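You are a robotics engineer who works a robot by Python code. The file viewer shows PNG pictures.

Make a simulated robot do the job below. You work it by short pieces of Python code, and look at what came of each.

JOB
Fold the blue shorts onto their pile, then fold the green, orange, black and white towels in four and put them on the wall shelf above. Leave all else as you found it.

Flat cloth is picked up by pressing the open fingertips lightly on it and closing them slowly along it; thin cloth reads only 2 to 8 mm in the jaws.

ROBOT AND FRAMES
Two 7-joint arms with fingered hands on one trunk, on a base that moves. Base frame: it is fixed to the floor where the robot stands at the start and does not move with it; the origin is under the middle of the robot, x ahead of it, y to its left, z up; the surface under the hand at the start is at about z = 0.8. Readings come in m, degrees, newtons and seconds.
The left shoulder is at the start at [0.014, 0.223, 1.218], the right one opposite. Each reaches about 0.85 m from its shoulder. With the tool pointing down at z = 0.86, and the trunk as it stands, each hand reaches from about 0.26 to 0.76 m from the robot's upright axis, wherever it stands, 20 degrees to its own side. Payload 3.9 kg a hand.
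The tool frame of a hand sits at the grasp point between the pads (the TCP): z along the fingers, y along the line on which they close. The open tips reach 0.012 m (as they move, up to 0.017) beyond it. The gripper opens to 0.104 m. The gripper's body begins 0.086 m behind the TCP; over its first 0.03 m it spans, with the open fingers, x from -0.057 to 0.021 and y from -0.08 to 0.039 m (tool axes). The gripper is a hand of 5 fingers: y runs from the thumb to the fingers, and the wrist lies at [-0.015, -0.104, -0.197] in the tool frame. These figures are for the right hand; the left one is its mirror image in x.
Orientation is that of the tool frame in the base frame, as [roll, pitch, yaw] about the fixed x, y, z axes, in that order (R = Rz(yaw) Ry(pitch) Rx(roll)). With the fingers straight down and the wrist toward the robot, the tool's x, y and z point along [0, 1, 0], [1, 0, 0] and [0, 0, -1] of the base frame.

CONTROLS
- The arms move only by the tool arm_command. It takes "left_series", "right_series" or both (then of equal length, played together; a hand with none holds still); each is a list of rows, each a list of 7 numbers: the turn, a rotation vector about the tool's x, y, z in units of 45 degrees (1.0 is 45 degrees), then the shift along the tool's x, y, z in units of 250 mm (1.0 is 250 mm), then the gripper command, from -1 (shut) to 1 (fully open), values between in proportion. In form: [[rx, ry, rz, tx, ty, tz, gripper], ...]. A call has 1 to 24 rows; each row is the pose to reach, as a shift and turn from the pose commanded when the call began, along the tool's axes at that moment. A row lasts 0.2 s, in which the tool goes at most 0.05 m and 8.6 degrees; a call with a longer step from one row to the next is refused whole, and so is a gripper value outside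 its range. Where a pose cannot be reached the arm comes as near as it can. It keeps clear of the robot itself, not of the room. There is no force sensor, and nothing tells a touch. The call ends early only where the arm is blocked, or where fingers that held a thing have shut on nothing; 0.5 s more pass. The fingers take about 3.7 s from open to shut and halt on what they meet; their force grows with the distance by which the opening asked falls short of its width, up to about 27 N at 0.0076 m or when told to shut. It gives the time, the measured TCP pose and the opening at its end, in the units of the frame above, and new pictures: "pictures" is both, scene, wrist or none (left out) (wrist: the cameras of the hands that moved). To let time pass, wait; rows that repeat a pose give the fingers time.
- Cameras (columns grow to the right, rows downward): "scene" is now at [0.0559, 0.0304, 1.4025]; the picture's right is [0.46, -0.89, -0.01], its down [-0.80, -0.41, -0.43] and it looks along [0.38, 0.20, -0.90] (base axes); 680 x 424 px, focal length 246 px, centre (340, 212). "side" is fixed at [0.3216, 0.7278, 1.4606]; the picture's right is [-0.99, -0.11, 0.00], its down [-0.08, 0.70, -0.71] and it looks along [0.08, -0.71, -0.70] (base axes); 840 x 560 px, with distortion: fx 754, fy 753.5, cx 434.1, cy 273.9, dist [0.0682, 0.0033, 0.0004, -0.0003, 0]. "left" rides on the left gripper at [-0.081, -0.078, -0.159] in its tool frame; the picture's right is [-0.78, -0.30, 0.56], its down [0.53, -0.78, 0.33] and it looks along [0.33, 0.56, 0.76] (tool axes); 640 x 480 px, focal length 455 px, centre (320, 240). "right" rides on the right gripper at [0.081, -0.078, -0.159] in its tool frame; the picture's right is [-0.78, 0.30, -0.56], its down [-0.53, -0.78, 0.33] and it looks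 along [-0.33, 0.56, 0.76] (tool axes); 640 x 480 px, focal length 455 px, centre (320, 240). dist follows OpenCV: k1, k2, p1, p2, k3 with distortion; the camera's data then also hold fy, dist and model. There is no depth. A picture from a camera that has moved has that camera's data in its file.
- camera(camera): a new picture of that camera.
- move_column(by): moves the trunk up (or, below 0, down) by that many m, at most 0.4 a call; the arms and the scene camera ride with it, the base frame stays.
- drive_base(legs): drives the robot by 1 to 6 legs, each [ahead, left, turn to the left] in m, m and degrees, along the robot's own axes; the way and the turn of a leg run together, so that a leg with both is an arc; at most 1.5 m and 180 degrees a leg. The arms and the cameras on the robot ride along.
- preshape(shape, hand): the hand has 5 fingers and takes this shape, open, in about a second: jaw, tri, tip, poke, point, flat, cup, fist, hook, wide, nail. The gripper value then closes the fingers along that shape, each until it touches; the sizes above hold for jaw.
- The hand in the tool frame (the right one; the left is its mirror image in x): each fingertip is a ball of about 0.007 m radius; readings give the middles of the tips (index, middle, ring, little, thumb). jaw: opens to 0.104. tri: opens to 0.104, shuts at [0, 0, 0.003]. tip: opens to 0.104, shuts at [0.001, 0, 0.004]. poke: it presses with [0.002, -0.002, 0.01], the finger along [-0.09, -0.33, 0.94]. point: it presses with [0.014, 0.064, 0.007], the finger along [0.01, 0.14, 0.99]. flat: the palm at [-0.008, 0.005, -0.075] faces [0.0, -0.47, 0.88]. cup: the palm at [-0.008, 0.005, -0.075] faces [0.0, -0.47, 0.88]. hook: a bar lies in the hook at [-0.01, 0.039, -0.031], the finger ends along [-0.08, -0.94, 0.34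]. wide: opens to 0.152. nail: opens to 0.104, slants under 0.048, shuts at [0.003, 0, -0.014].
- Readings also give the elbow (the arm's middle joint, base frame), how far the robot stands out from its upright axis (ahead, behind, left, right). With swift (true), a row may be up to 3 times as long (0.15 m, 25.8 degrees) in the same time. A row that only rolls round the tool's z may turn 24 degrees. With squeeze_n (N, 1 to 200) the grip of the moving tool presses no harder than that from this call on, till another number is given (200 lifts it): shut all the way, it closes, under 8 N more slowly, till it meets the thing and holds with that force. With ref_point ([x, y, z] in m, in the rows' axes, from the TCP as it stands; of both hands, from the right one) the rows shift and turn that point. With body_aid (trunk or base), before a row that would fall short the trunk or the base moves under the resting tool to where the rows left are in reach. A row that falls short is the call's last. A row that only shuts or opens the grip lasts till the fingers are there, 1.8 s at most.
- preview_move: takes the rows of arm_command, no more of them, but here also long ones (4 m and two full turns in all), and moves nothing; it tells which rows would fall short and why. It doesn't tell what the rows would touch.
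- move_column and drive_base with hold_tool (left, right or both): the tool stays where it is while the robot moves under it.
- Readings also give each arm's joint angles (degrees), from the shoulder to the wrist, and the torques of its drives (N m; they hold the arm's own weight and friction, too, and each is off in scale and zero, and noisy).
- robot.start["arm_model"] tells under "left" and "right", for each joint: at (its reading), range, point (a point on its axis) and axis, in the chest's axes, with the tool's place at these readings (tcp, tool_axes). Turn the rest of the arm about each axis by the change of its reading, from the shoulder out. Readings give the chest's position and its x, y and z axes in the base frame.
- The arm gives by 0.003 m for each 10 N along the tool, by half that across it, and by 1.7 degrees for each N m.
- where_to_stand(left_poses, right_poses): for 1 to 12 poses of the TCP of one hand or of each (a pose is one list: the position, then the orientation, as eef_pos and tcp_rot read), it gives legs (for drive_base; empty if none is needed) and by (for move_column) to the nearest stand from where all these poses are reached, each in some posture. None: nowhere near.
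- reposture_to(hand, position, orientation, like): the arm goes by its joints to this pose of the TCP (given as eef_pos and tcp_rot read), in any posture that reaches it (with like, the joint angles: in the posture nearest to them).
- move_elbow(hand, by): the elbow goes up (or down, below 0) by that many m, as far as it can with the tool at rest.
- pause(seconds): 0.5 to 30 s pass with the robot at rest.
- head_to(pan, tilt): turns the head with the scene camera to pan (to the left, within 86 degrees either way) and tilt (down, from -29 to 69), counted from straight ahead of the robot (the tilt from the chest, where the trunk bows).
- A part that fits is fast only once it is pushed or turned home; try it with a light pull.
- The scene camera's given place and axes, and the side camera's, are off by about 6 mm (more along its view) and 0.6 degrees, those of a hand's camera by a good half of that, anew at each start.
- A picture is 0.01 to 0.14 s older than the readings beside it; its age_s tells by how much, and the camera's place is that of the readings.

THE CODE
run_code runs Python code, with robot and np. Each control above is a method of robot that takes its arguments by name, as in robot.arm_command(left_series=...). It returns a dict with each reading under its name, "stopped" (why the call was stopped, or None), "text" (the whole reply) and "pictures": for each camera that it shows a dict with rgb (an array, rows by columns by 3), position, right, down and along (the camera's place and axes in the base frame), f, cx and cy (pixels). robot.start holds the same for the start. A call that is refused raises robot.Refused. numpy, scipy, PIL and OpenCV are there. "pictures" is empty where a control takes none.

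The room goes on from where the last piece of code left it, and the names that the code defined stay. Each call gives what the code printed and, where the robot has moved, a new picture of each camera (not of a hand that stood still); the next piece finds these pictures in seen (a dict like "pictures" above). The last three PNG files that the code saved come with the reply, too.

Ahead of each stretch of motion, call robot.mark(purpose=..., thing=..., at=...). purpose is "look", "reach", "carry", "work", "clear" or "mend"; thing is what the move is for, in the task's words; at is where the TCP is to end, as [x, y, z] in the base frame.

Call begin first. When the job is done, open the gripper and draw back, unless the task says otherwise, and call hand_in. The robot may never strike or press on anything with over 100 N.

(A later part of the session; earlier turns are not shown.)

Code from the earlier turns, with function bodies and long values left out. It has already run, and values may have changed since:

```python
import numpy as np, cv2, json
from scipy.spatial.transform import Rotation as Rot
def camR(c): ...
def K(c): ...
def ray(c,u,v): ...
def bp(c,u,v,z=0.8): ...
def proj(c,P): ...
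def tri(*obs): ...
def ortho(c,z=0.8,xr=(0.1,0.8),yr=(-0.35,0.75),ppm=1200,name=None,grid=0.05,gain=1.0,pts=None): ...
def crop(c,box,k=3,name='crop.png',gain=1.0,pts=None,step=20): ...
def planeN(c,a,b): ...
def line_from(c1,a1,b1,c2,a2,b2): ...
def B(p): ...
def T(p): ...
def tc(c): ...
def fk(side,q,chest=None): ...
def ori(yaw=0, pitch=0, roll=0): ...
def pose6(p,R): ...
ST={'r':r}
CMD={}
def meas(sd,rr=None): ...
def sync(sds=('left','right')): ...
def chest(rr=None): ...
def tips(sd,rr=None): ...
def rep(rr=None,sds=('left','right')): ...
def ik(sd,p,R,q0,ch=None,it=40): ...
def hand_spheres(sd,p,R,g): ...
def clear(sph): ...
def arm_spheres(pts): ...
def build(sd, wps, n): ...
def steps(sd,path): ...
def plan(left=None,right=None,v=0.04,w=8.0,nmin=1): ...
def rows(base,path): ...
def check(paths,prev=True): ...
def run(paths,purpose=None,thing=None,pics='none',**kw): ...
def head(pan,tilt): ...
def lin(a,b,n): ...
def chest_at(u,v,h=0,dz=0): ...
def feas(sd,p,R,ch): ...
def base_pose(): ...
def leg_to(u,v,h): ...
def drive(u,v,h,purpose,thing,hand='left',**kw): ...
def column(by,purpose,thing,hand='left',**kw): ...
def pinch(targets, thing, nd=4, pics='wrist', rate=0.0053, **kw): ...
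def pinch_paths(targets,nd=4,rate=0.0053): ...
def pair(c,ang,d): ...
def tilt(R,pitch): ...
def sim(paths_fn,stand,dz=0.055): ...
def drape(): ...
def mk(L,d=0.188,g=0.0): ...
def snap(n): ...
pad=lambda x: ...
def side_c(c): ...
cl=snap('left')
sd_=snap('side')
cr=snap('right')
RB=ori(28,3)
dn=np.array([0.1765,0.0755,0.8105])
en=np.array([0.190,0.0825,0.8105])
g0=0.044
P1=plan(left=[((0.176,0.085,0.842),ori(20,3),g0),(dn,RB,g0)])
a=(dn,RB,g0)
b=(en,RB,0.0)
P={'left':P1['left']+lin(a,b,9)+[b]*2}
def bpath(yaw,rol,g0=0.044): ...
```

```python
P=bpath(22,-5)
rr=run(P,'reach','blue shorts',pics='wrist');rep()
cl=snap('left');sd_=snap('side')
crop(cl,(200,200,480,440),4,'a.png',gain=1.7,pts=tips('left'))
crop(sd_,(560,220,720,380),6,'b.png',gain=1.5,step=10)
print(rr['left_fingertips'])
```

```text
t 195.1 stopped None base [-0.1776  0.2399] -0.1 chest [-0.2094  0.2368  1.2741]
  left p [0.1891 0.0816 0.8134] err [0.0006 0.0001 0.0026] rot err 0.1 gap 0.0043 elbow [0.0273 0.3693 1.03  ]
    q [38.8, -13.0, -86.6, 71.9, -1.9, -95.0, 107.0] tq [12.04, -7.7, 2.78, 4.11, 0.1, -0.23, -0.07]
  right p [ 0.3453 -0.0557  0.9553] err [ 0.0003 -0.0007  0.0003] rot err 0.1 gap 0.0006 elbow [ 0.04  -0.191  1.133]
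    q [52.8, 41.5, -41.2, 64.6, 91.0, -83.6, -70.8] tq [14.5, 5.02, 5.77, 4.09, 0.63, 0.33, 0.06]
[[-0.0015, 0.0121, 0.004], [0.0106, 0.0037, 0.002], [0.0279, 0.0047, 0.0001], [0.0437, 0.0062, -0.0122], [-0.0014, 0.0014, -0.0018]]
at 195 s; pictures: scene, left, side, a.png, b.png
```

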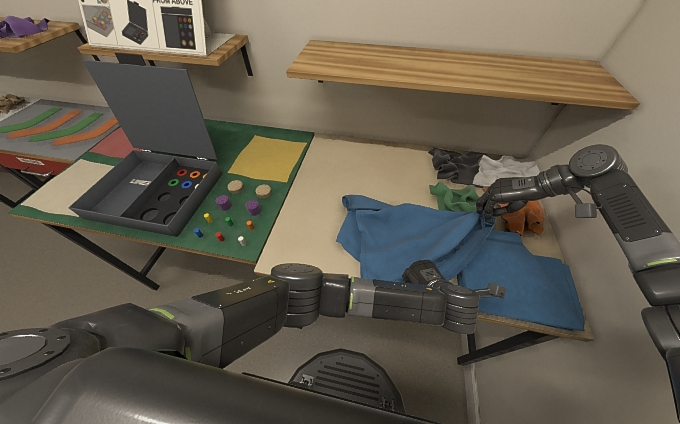

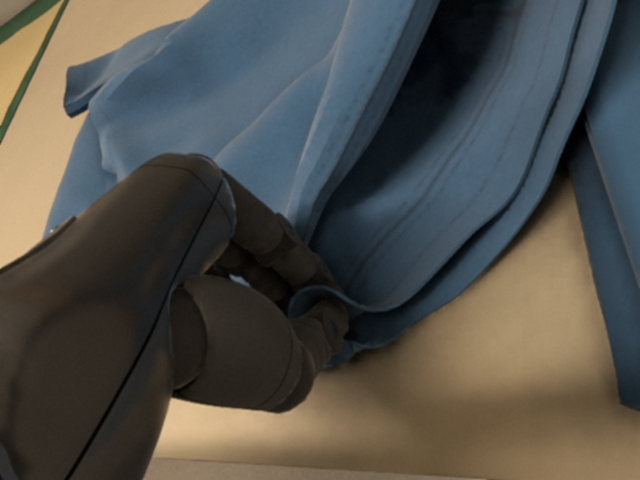

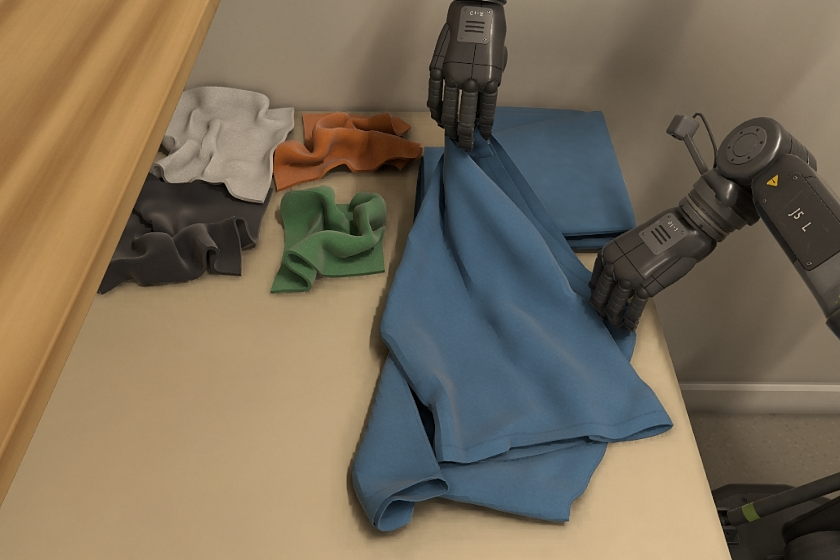

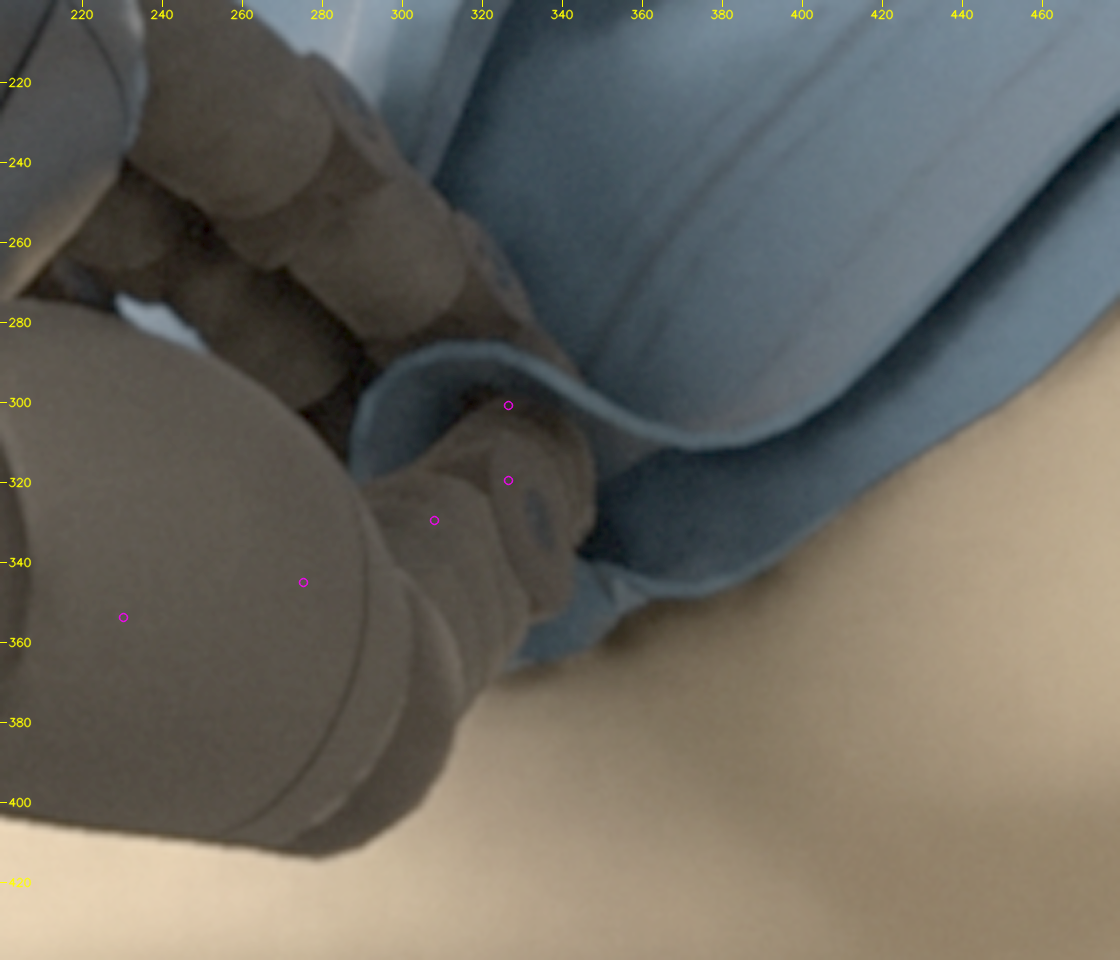

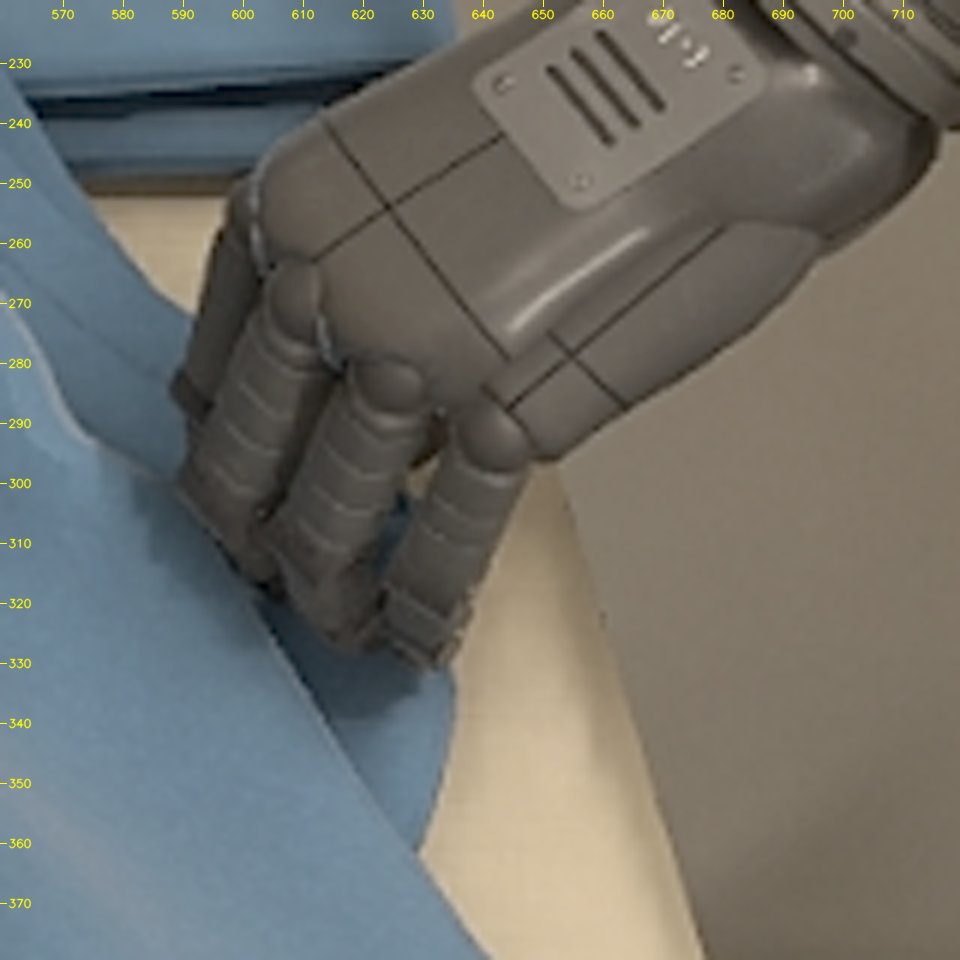

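```python
P=plan(left=[((0.21,0.14,0.88),ori(10,8,-4),0,0.15),((0.30,0.33,1.06),ori(0,25,-3),0,0.52),((0.40,0.445,1.31),ori(0,48,0),0,1.0)],
       right=[((0.345,-0.045,0.98),ori(66,3,0),0,0.15),((0.36,0.04,1.10),ori(25,25,0),0,0.52),((0.40,0.105,1.31),ori(0,48,0),0,1.0)],v=0.036)
print([round(np.linalg.norm(a[0]-b[0]),3) for a,b in zip(P['left'],P['right'])])
check(P)
```

```text
[np.float64(0.251), np.float64(0.25), np.float64(0.249), np.float64(0.249), np.float64(0.25), np.float64(0.252), np.float64(0.256), np.float64(0.261), np.float64(0.267), np.float64(0.273), np.float64(0.28), np.float64(0.287), np.float64(0.294), np.float64(0.299), np.float64(0.304), np.float64(0.309), np.float64(0.314), np.float64(0.319), np.float64(0.324), np.float64(0.328), np.float64(0.331), np.float64(0.334), np.float64(0.337), np.float64(0.338), np.float64(0.339), np.float64(0.34), np.float64(0.34)]
left 27 rows ikerr 0.0003 q [ 82.  52. -63. 117.  20. -68.  65.] elbow [0.045 0.706 1.255] {'table': (0.054, 'f')}
right 27 rows ikerr 0.0003 q [ 62.  23. -36. 115.   4. -83.  41.] elbow [ 0.107 -0.106  1.146] {'wall': (0.043, 'elbow')}
hand-hand (np.float64(0.11399999999999999), 'cam', 'cam')
preview: every row is in reach
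left fingertips at the last pose, as now bent (base frame): [[0.357, 0.487, 1.316], [0.347, 0.502, 1.312], [0.345, 0.518, 1.312], [0.334, 0.532, 1.322], [0.345, 0.487, 1.314]]
right fingertips at the last pose, as now bent (base frame): [[0.386, 0.157, 1.31], [0.402, 0.141, 1.317], [0.393, 0.124, 1.314], [0.383, 0.108, 1.321], [0.388, 0.146, 1.319]]
at 196 s; pictures: scene, side
```

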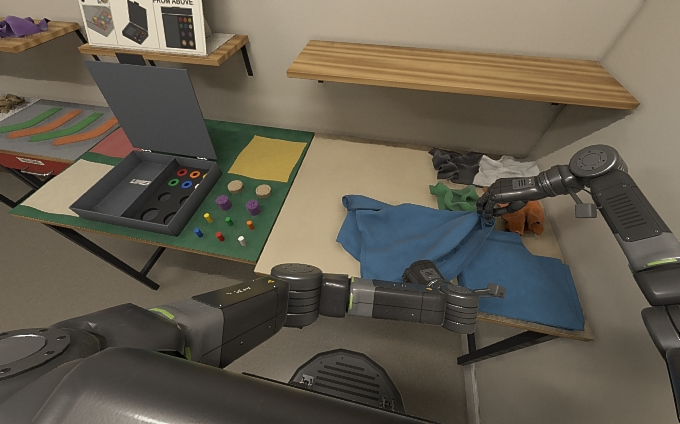

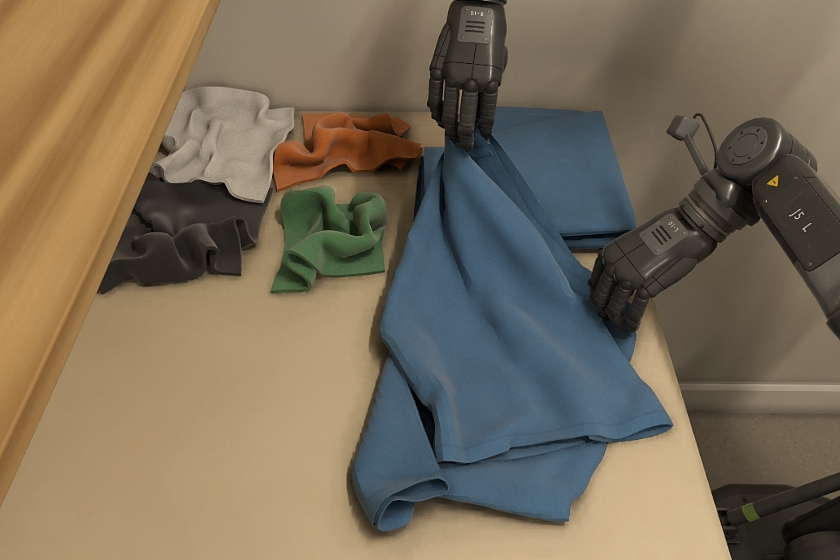

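```python
P=plan(left=[((0.21,0.14,0.88),ori(10,8,-4),0,0.15),((0.30,0.325,1.06),ori(0,25,-3),0,0.52),((0.40,0.435,1.31),ori(0,48,0),0,1.0)],
       right=[((0.345,-0.045,0.98),ori(66,3,0),0,0.15),((0.36,0.04,1.10),ori(25,25,0),0,0.52),((0.40,0.115,1.31),ori(0,48,0),0,1.0)],v=0.036)
rr=run(P,'carry','blue shorts',pics='wrist');rep()
print(rr['left_fingertips'],rr['right_fingertips'])
```

```text
t 203.4 stopped None base [-0.1776  0.2399] -0.1 chest [-0.2083  0.2405  1.2742]
  left p [0.3998 0.436  1.3101] err [-0.0002  0.001   0.0001] rot err 0.3 gap 0.0001 elbow [0.0542 0.7015 1.251 ]
    q [81.7, 49.8, -61.7, 117.2, 19.0, -70.9, 65.1] tq [21.02, 0.98, 7.92, -0.93, -1.85, 0.67, 0.0]
  right p [0.4    0.1146 1.3098] err [ 0.     -0.0004 -0.0002] rot err 0.1 gap 0.0006 elbow [ 0.1091 -0.0994  1.149 ]
    q [62.8, 22.8, -36.9, 115.0, 3.4, -83.7, 42.0] tq [14.95, 1.19, 5.74, 2.47, -1.13, 0.98, -0.08]
[[-0.005, 0.0137, 0.0049], [0.0115, 0.0013, 0.0028], [0.0276, 0.0021, 0.0006], [0.044, 0.0042, -0.0122], [-0.0027, 0.0032, -0.0014]] [[0.0046, 0.0001, 0.0012], [-0.0101, 0.0165, 0.0068], [-0.0274, 0.0042, 0.0007], [-0.0435, 0.0039, -0.0123], [-0.0062, 0.0085, -0.0043]]
at 203 s; pictures: scene, right, left, side
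```

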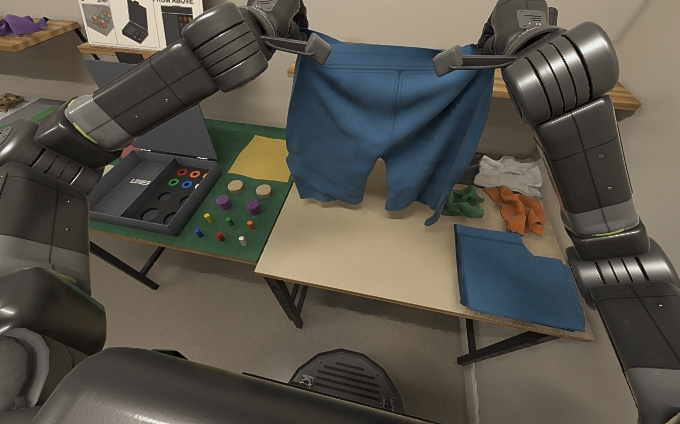

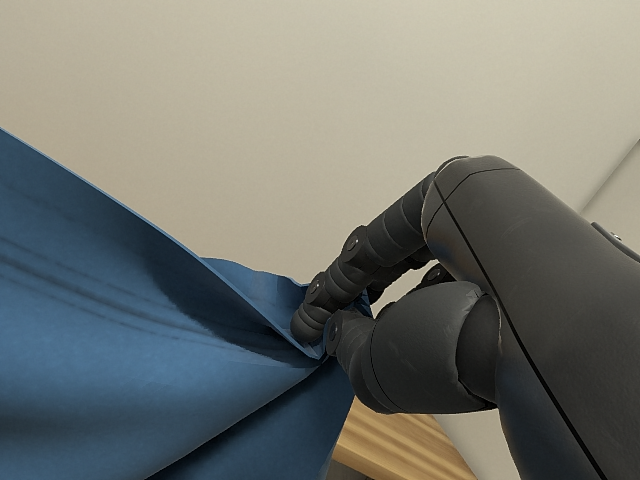

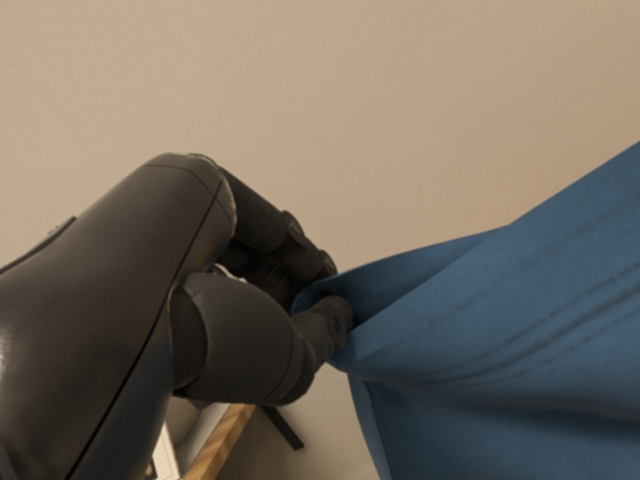

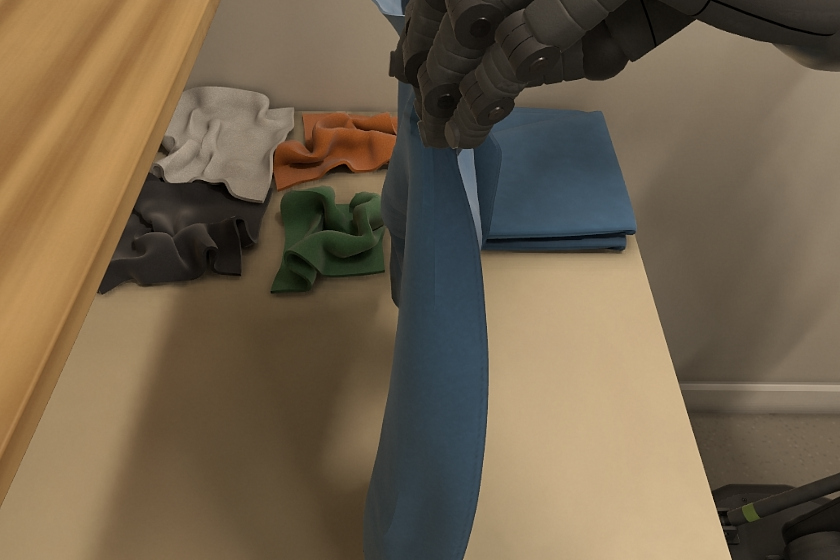

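```python
sc=snap('scene')
crop(sc,(250,10,530,250),4,'a.png',gain=1.5)
def bpu(c,x,y,u):
    d=c['along']+c['right']*(x-c['cx'])/c['f']+c['down']*(y-c['cy'])/c['f'];return c['position']+d*(u-c['position'][0])/d[0]
for n,(x,y) in dict(Lhem=(300,198),Lin=(358,206),crotch=(381,158),Rin=(387,210),Rout=(430,226),Lmid=(287,150),Rmid=(470,170),waist=(400,46)).items():print(n,bpu(sc,x,y,0.40))
```

```text
Lhem [0.4    0.5025 0.8436]
Lin [0.4    0.304  0.8507]
crotch [0.4    0.2561 1.058 ]
Rin [0.4   0.21  0.854]
Rout [0.4    0.0624 0.8078]
Lmid [0.4    0.5135 1.0421]
Rmid [0.4    0.0366 1.058 ]
waist [0.4    0.2556 1.31  ]
at 206 s; pictures: a.png
```

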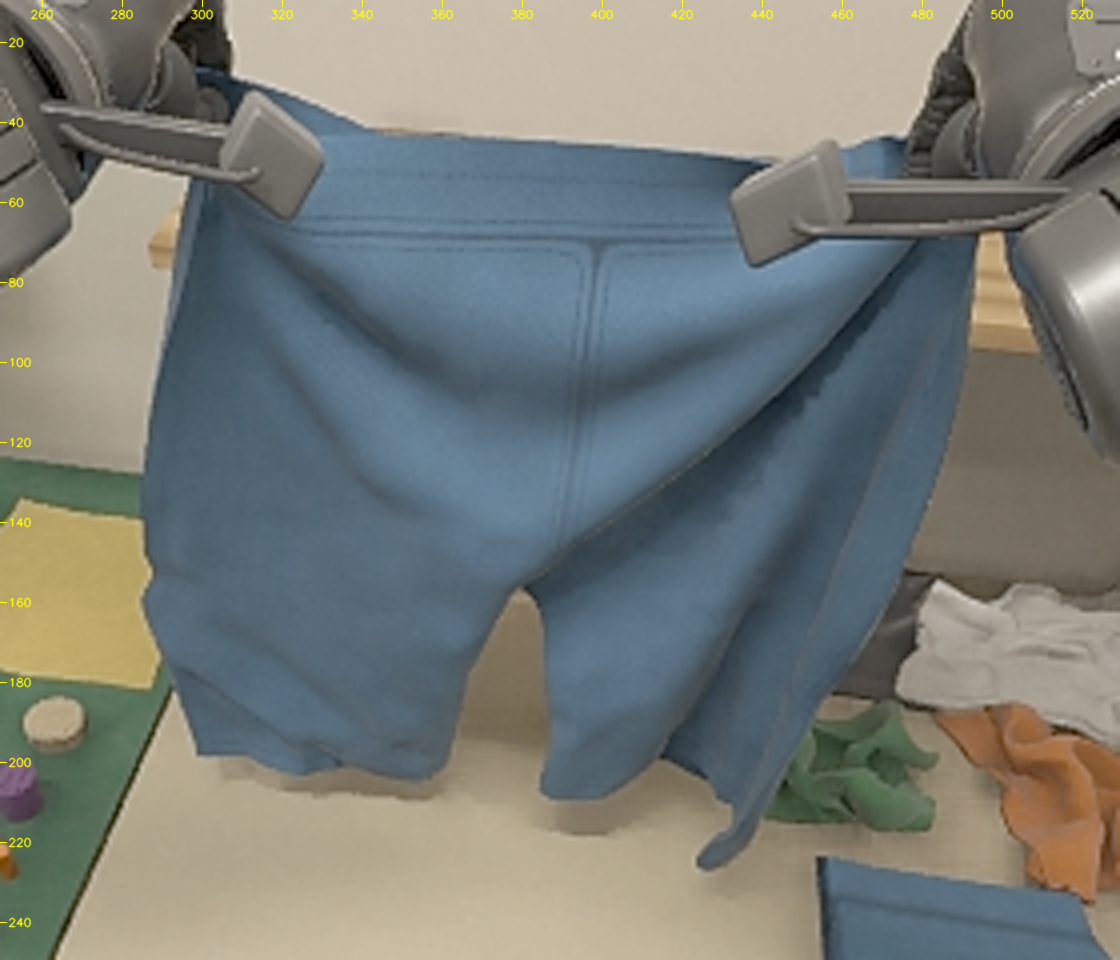

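```python
for st in [(-0.34,0.20,0),(-0.38,0.20,0),(-0.42,0.2,0)]:
    ch_=chest_at(*st,dz=0.055);print(st)
    print(' R lay',feas('right',(0.112,0.10,0.812),ori(0,45),ch_))
    print(' L lay',feas('left',(0.112,0.43,0.812),ori(0,45),ch_))
    print(' L clamp',feas('left',(0.115,0.26,0.808),ori(-8,35,-12),ch_))
    print(' R clamp',feas('right',(0.115,0.09,0.808),ori(8,35,12),ch_))
    for pit in (45,25):
      for rz in (90,135,180):
        R=ori(0,pit)@Rot.from_euler('z',rz,degrees=True).as_matrix()
        print(' L flip',pit,rz,feas('left',(0.112,0.11,0.83),R,ch_))
print(ori(0,45)@Rot.from_euler('z',90,degrees=True).as_matrix())
```

```text
(-0.34, 0.2, 0)
 R lay [(51, [14.0, 28.0, -68.0, 92.0, -67.0, -60.0, 105.0], [-0.24, -0.16, 0.98]), (50, [12.0, 27.0, -64.0, 92.0, -68.0, -58.0, 104.0], [-0.26, -0.15, 0.98])]
 L lay [(48, [10.0, 45.0, -62.0, 96.0, -70.0, -52.0, 119.0], [-0.27, 0.64, 1.03]), (48, [5.0, 42.0, -54.0, 96.0, -73.0, -48.0, 117.0], [-0.29, 0.63, 1.02])]
 L clamp [(49, [17.0, 32.0, -65.0, 95.0, -52.0, -38.0, 103.0], [-0.23, 0.58, 1.0]), (49, [9.0, 28.0, -53.0, 95.0, -52.0, -31.0, 94.0], [-0.27, 0.56, 0.98])]
 R clamp [(47, [15.0, 38.0, -61.0, 97.0, -55.0, -34.0, 108.0], [-0.25, -0.21, 1.01]), (47, [6.0, 33.0, -47.0, 97.0, -52.0, -25.0, 96.0], [-0.28, -0.19, 0.99])]
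 L flip 45 90 [(40, [54.0, 17.0, -99.0, 91.0, -2.0, -37.0, 11.0], [-0.07, 0.5, 1.08]), (40, [51.0, 17.0, -95.0, 91.0, -0.0, -37.0, 6.0], [-0.08, 0.5, 1.07])]
 L flip 45 135 [(32, [49.0, 9.0, -81.0, 84.0, 41.0, -58.0, -70.0], [-0.07, 0.46, 1.06]), (31, [69.0, 8.0, -107.0, 84.0, 51.0, -42.0, -51.0], [-0.02, 0.45, 1.15])]
 L flip 45 180 [(19, [56.0, -4.0, -86.0, 69.0, 47.0, -81.0, -105.0], [-0.05, 0.38, 1.09]), (18, [53.0, -5.0, -82.0, 69.0, 44.0, -83.0, -107.0], [-0.06, 0.38, 1.08])]
 L flip 25 90 [(38, [58.0, 15.0, -94.0, 85.0, 42.0, -34.0, -13.0], [-0.05, 0.49, 1.1]), (37, [67.0, 14.0, -106.0, 85.0, 40.0, -28.0, 0.0], [-0.03, 0.48, 1.14])]
 L flip 25 135 [(28, [68.0, 5.0, -99.0, 68.0, 87.0, -51.0, -80.0], [-0.02, 0.43, 1.14]), (26, [51.0, 3.0, -71.0, 68.0, 64.0, -68.0, -86.0], [-0.06, 0.42, 1.07])]
 L flip 25 180 [(12, [69.0, -11.0, -101.0, 47.0, 89.0, -77.0, -121.0], [-0.03, 0.34, 1.15]), (11, [59.0, -12.0, -79.0, 47.0, 66.0, -88.0, -123.0], [-0.05, 0.34, 1.11])]
(-0.38, 0.2, 0)
 R lay [(49, [18.0, 26.0, -66.0, 87.0, -65.0, -57.0, 106.0], [-0.26, -0.15, 0.99]), (47, [15.0, 24.0, -62.0, 87.0, -67.0, -54.0, 104.0], [-0.27, -0.14, 0.98])]
 L lay [(54, [9.0, 39.0, -51.0, 90.0, -71.0, -43.0, 116.0], [-0.31, 0.62, 1.01]), (53, [14.0, 42.0, -60.0, 90.0, -68.0, -48.0, 119.0], [-0.29, 0.63, 1.03])]
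 L clamp [(52, [21.0, 29.0, -63.0, 89.0, -50.0, -34.0, 102.0], [-0.25, 0.57, 1.0]), (47, [13.0, 24.0, -51.0, 89.0, -48.0, -27.0, 91.0], [-0.28, 0.54, 0.98])]
 R clamp [(53, [19.0, 35.0, -60.0, 91.0, -52.0, -29.0, 106.0], [-0.27, -0.2, 1.01]), (52, [10.0, 29.0, -45.0, 91.0, -47.0, -22.0, 91.0], [-0.3, -0.17, 0.99])]
 L flip 45 90 [(38, [54.0, 15.0, -96.0, 83.0, 5.0, -31.0, 5.0], [-0.1, 0.49, 1.08]), (37, [58.0, 14.0, -101.0, 83.0, 2.0, -31.0, 12.0], [-0.09, 0.48, 1.1])]
 L flip 45 135 [(30, [52.0, 7.0, -80.0, 75.0, 47.0, -55.0, -77.0], [-0.1, 0.44, 1.07]), (28, [72.0, 5.0, -109.0, 75.0, 61.0, -37.0, -60.0], [-0.05, 0.43, 1.16])]
 L flip 45 180 [(16, [58.0, -7.0, -84.0, 58.0, 50.0, -78.0, -112.0], [-0.09, 0.36, 1.1]), (15, [69.0, -8.0, -104.0, 58.0, 68.0, -68.0, -106.0], [-0.06, 0.36, 1.15])]
 L flip 25 90 [(35, [62.0, 12.0, -97.0, 76.0, 53.0, -29.0, -21.0], [-0.08, 0.47, 1.12]), (33, [73.0, 10.0, -113.0, 76.0, 52.0, -20.0, -4.0], [-0.05, 0.46, 1.17])]
 L flip 25 135 [(24, [67.0, 1.0, -96.0, 56.0, 92.0, -53.0, -91.0], [-0.06, 0.41, 1.14]), (22, [54.0, -1.0, -69.0, 56.0, 68.0, -68.0, -94.0], [-0.09, 0.4, 1.08])]
 L flip 25 180 [(3, [68.0, -20.0, -99.0, 24.0, 91.0, -79.0, -135.0], [-0.08, 0.29, 1.16]), (2, [63.0, -21.0, -74.0, 24.0, 64.0, -85.0, -136.0], [-0.09, 0.29, 1.14])]
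(-0.42, 0.2, 0)
 R lay [(46, [22.0, 23.0, -65.0, 80.0, -63.0, -52.0, 107.0], [-0.28, -0.13, 0.99]), (44, [20.0, 21.0, -60.0, 80.0, -66.0, -49.0, 105.0], [-0.29, -0.13, 0.98])]
 L lay [(56, [13.0, 35.0, -49.0, 83.0, -71.0, -38.0, 116.0], [-0.33, 0.6, 1.01]), (53, [19.0, 38.0, -59.0, 83.0, -68.0, -43.0, 119.0], [-0.31, 0.61, 1.02])]
 L clamp [(49, [25.0, 26.0, -61.0, 82.0, -48.0, -29.0, 101.0], [-0.27, 0.55, 1.0]), (44, [18.0, 21.0, -48.0, 82.0, -45.0, -23.0, 88.0], [-0.3, 0.53, 0.98])]
 R clamp [(54, [23.0, 31.0, -58.0, 83.0, -50.0, -24.0, 104.0], [-0.28, -0.18, 1.01]), (49, [15.0, 26.0, -44.0, 83.0, -43.0, -18.0, 87.0], [-0.31, -0.15, 0.99])]
 L flip 45 90 [(35, [58.0, 12.0, -97.0, 74.0, 10.0, -25.0, 3.0], [-0.13, 0.47, 1.1]), (34, [62.0, 11.0, -103.0, 74.0, 6.0, -24.0, 13.0], [-0.12, 0.47, 1.11])]
 L flip 45 135 [(26, [55.0, 3.0, -78.0, 64.0, 53.0, -52.0, -85.0], [-0.13, 0.42, 1.08]), (25, [73.0, 2.0, -110.0, 64.0, 74.0, -34.0, -73.0], [-0.09, 0.41, 1.16])]
 L flip 45 180 [(11, [60.0, -12.0, -82.0, 43.0, 52.0, -74.0, -121.0], [-0.13, 0.33, 1.12]), (10, [69.0, -13.0, -102.0, 43.0, 72.0, -66.0, -117.0], [-0.11, 0.33, 1.15])]
 L flip 25 90 [(31, [66.0, 8.0, -100.0, 65.0, 70.0, -25.0, -35.0], [-0.11, 0.45, 1.13]), (29, [47.0, 6.0, -66.0, 65.0, 54.0, -42.0, -52.0], [-0.16, 0.44, 1.05])]
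 L flip 25 135 [(17, [67.0, -6.0, -92.0, 38.0, 97.0, -57.0, -104.0], [-0.1, 0.37, 1.14]), (15, [74.0, -8.0, -113.0, 38.0, 121.0, -50.0, -107.0], [-0.09, 0.36, 1.17])]
 L flip 25 180 []
[[ 0.7071  0.      0.7071]
 [ 0.     -1.      0.    ]
 [ 0.7071  0.     -0.7071]]
at 206 s; pictures: none, as the robot has not moved
```

```python
def both(L,vl,vr,g=0):
    return [((u,vl_,z),R,g) for (u,z,R),vl_ in zip(L,vl)],[((u,vr_,z),R,g) for (u,z,R),vr_ in zip(L,vr)]
L=[(0.53,1.32,ori(0,55)),(0.505,1.265,ori(0,55)),(0.40,1.13,ori(0,50)),(0.275,0.96,ori(0,45))]
WL,WR=both(L,[0.457,0.46,0.465,0.47],[0.132,0.133,0.137,0.14])
P=plan(left=WL,right=WR,v=0.034)
check(P)
```

```text
left 22 rows ikerr 0.0003 q [ 27.  60. -71. 122. -44. -62. 102.] elbow [-0.081  0.736  1.116] {}
right 22 rows ikerr 0.0003 q [ 10.  28. -51. 119. -48. -60.  72.] elbow [-0.106 -0.124  0.985] {}
hand-hand (np.float64(0.09464637140978074), 'cam', 'cam')
preview: every row is in reach
left fingertips at the last pose, as now bent (base frame): [[0.231, 0.496, 0.966], [0.219, 0.511, 0.96], [0.216, 0.528, 0.961], [0.207, 0.542, 0.971], [0.219, 0.497, 0.963]]
right fingertips at the last pose, as now bent (base frame): [[0.258, 0.176, 0.959], [0.275, 0.162, 0.967], [0.264, 0.144, 0.962], [0.256, 0.128, 0.971], [0.26, 0.166, 0.968]]
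at 208 s; pictures: scene, side
```

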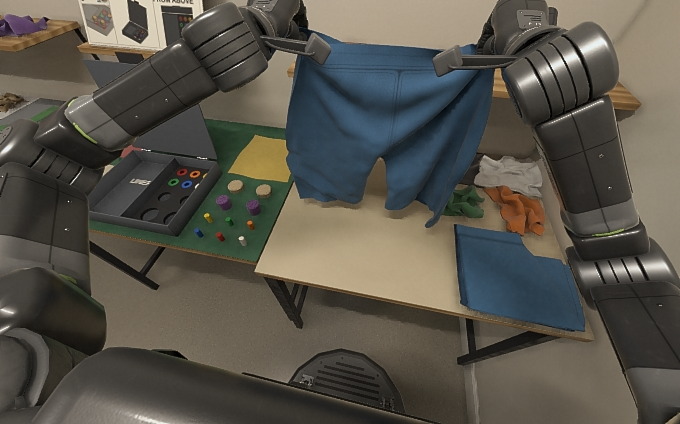

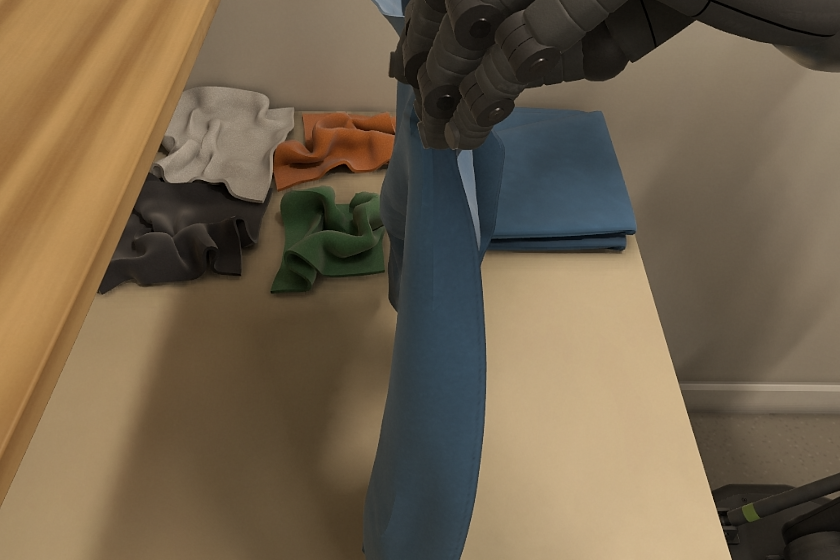

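```python
WL,WR=both(L,[0.449,0.452,0.457,0.46],[0.125,0.126,0.129,0.13])
P=plan(left=WL,right=WR,v=0.034)
rr=run(P,'work','blue shorts');rep()
```

```text
t 214.1 stopped None base [-0.1776  0.2399] -0.1 chest [-0.2106  0.2408  1.2737]
  left p [0.2748 0.4607 0.9599] err [-0.0002  0.0007 -0.0001] rot err 0.3 gap 0.0001 elbow [-0.073   0.7325  1.114 ]
    q [29.5, 58.5, -73.9, 122.2, -43.6, -64.1, 102.3] tq [11.97, 9.91, 6.04, 5.08, -1.41, -0.37, 0.06]
  right p [0.2754 0.1297 0.9601] err [ 0.0004 -0.0003  0.0001] rot err 0.2 gap 0.0006 elbow [-0.113  -0.1307  0.987 ]
    q [8.9, 29.3, -49.3, 119.2, -47.6, -58.9, 72.0] tq [7.08, 1.38, 3.84, 6.24, -1.13, 0.12, -0.07]
at 214 s; pictures: scene, right, left, side
```

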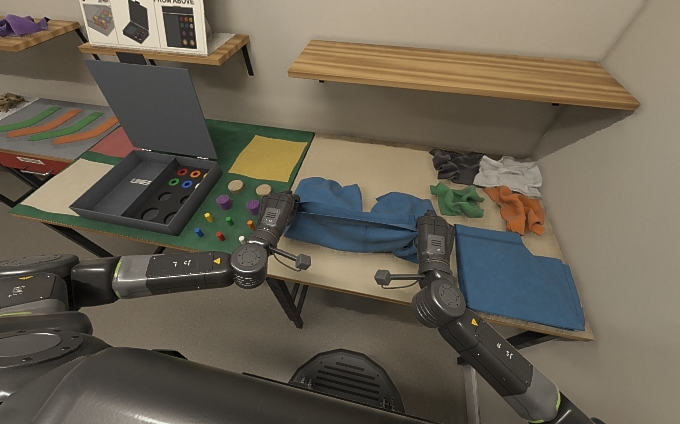

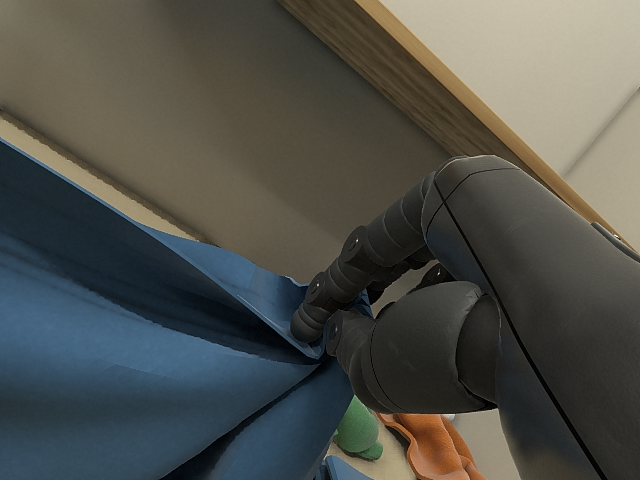

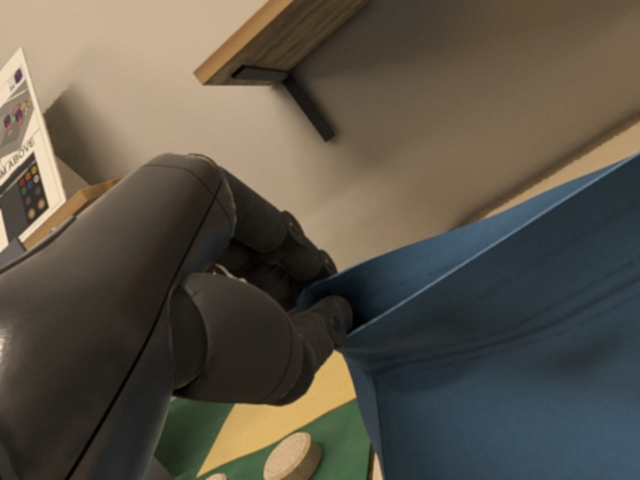

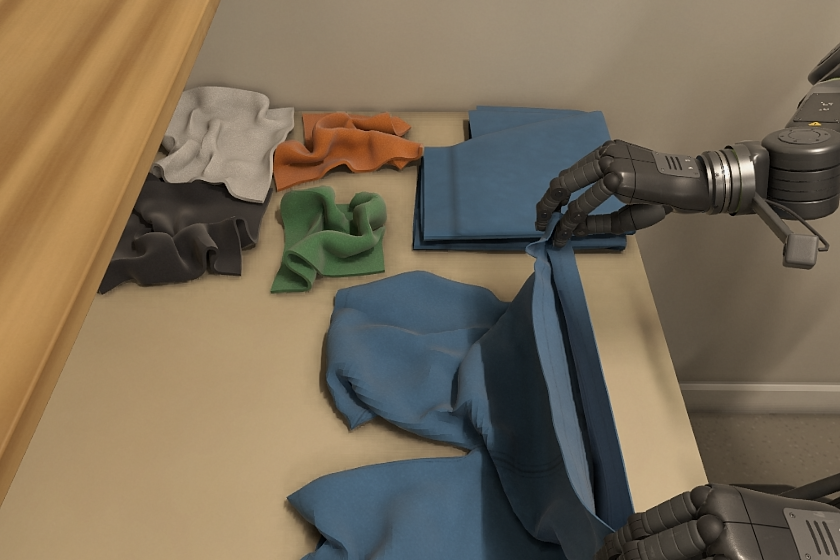

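```python
rr=drive(-0.342,0.205,0,'work','blue shorts',hand='left')
sd_=snap('side');sc=snap('scene')
ortho(sc,0.805,(0.05,0.7),(-0.1,0.65),1400,'a.png',gain=1.3)
```

```text
t 216.2 stopped None base [-0.3456  0.2049] 0.0 chest [-0.3762  0.2057  1.2737]
  left p [0.1089 0.4269 0.9607] err [0. 0. 0.] rot err 0.0 gap 0.0001 elbow [-0.2382  0.6976  1.114 ]
    q [29.4, 58.6, -73.9, 122.3, -43.6, -64.1, 102.3] tq [11.7, 9.74, 6.18, 5.04, -1.44, -0.44, -0.02]
  right p [0.1102 0.0958 0.9605] err [0. 0. 0.] rot err 0.0 gap 0.0006 elbow [-0.2761 -0.1649  0.987 ]
    q [8.9, 29.3, -49.3, 119.2, -47.6, -58.9, 72.0] tq [6.79, 2.2, 4.09, 6.23, -1.21, 0.16, -0.01]
at 216 s; pictures: scene, right, left, side, a.png
```

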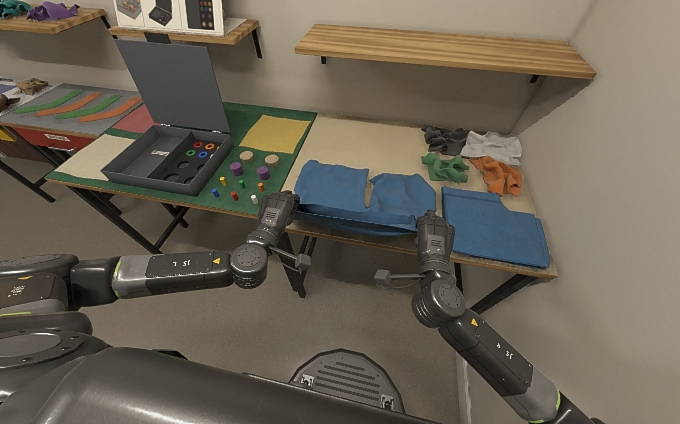

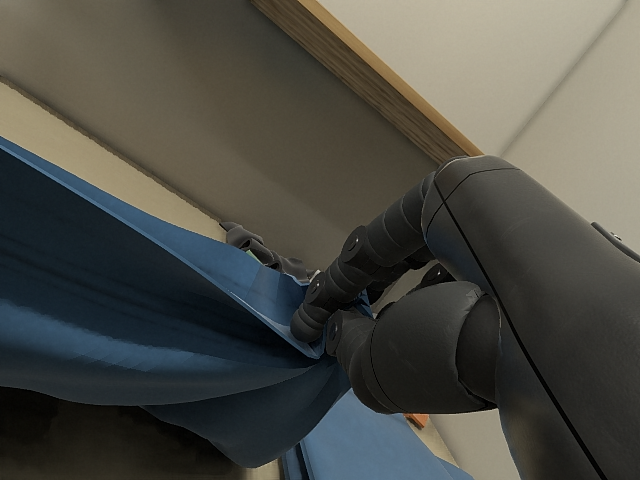

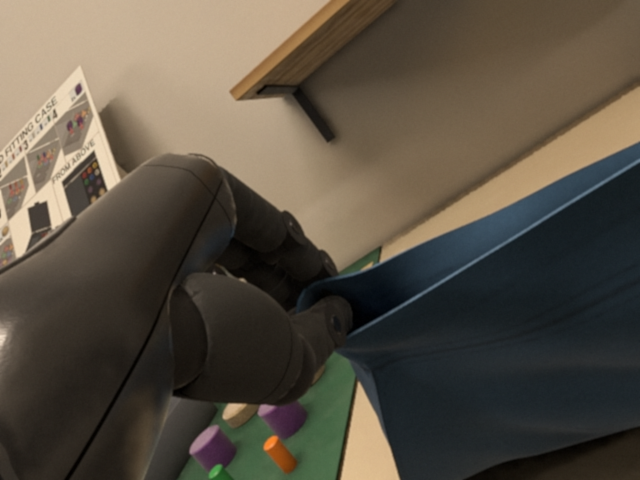

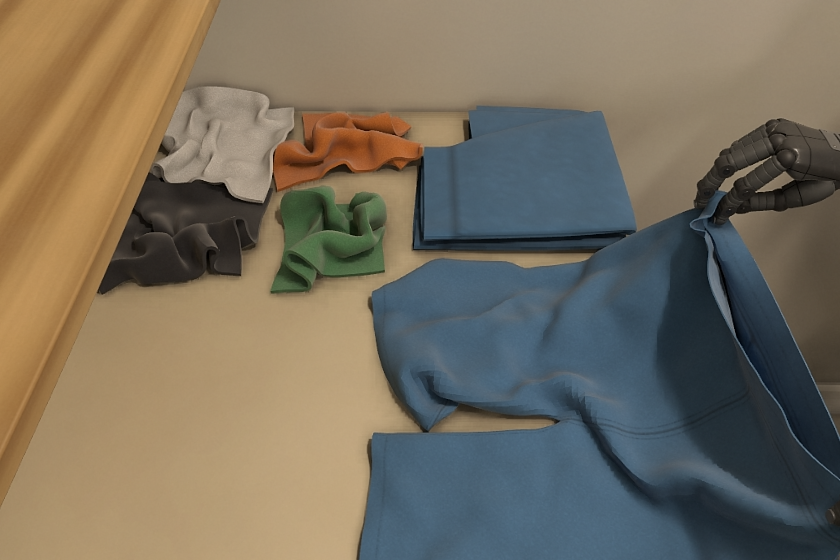

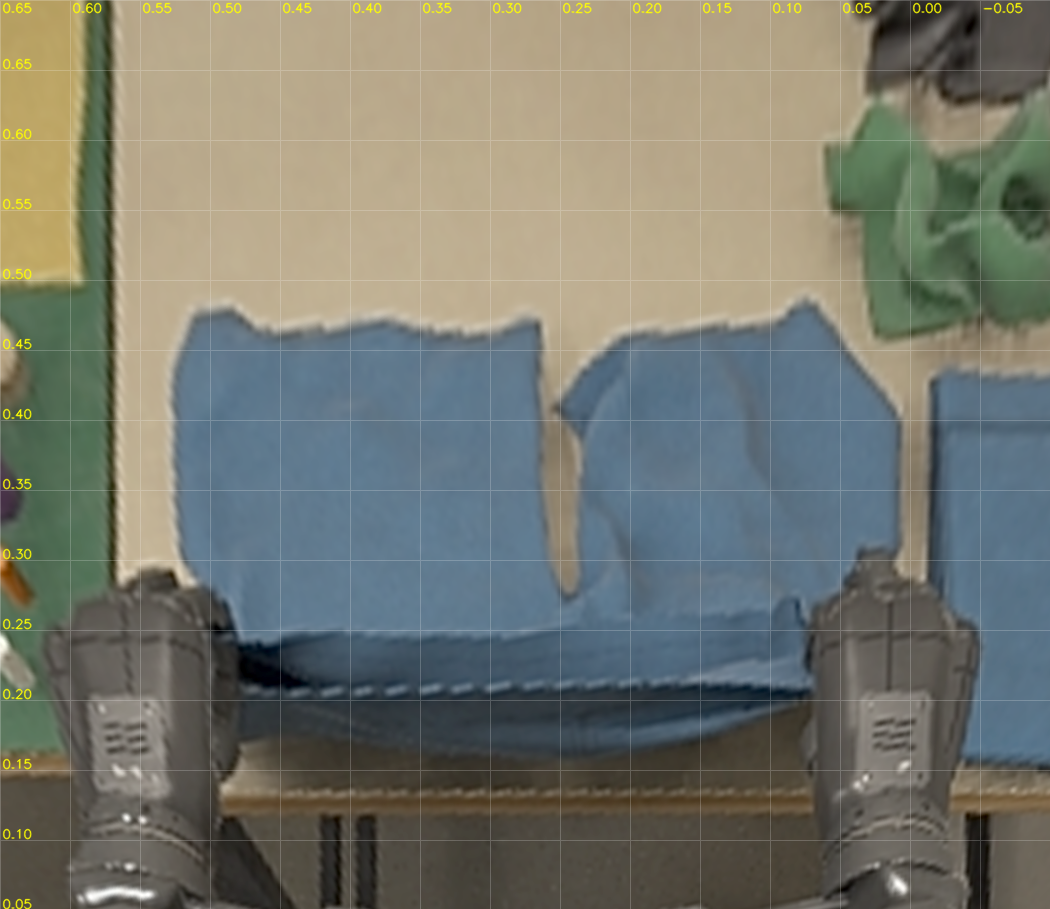

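```python
L=[(0.265,1.055,ori(0,45)),(0.35,1.0,ori(0,42)),(0.31,0.915,ori(0,42)),(0.19,0.842,ori(0,45)),(0.118,0.822,ori(0,48))]
WL,WR=both(L,[0.429,0.43,0.43,0.43,0.431],[0.098,0.099,0.099,0.098,0.097])
P=plan(left=WL,right=WR,v=0.036)
check(P)
rr=run(P,'work','blue shorts');rep()
sd_=snap('side');sc=snap('scene')
ortho(sc,0.805,(0.05,0.7),(-0.1,0.65),1400,'a.png',gain=1.3)
```

```text
left 23 rows ikerr 0.0000 q [ 15.  44. -67.  93. -71. -55. 122.] elbow [-0.266  0.642  1.036] {'table': (0.046, 'th')}
right 23 rows ikerr 0.0000 q [  2.  20. -45.  90. -81. -44. 103.] elbow [-0.313 -0.114  0.962] {'table': (0.046, 'th'), 'pile': (0.067, 'f')}
hand-hand (np.float64(0.1049908509731621), 'cam', 'cam')
preview: every row is in reach
left fingertips at the last pose, as now bent (base frame): [[0.081, 0.438, 0.828], [0.069, 0.453, 0.822], [0.066, 0.47, 0.822], [0.056, 0.484, 0.832], [0.069, 0.439, 0.824]]
right fingertips at the last pose, as now bent (base frame): [[0.107, 0.116, 0.82], [0.124, 0.101, 0.829], [0.113, 0.083, 0.824], [0.105, 0.067, 0.832], [0.109, 0.105, 0.83]]
t 222.7 stopped None base [-0.3455  0.2049] 0.0 chest [-0.3751  0.2058  1.2743]
  left p [0.1187 0.4305 0.822 ] err [ 0.0007 -0.0005  0.    ] rot err 0.2 gap 0.0001 elbow [-0.2629  0.6421  1.037 ]
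    q [15.3, 44.0, -67.3, 93.0, -69.9, -55.2, 121.4] tq [10.76, 8.36, 4.97, 4.96, -1.13, -0.76, -0.01]
  right p [0.1186 0.0972 0.8217] err [ 0.0006  0.0002 -0.0003] rot err 0.1 gap 0.0006 elbow [-0.3106 -0.1156  0.962 ]
    q [1.8, 19.9, -45.9, 90.0, -80.8, -43.9, 103.4] tq [5.99, 0.4, 2.65, 6.11, -0.71, -0.49, -0.12]
at 223 s; pictures: scene, right, left, side, a.png
```

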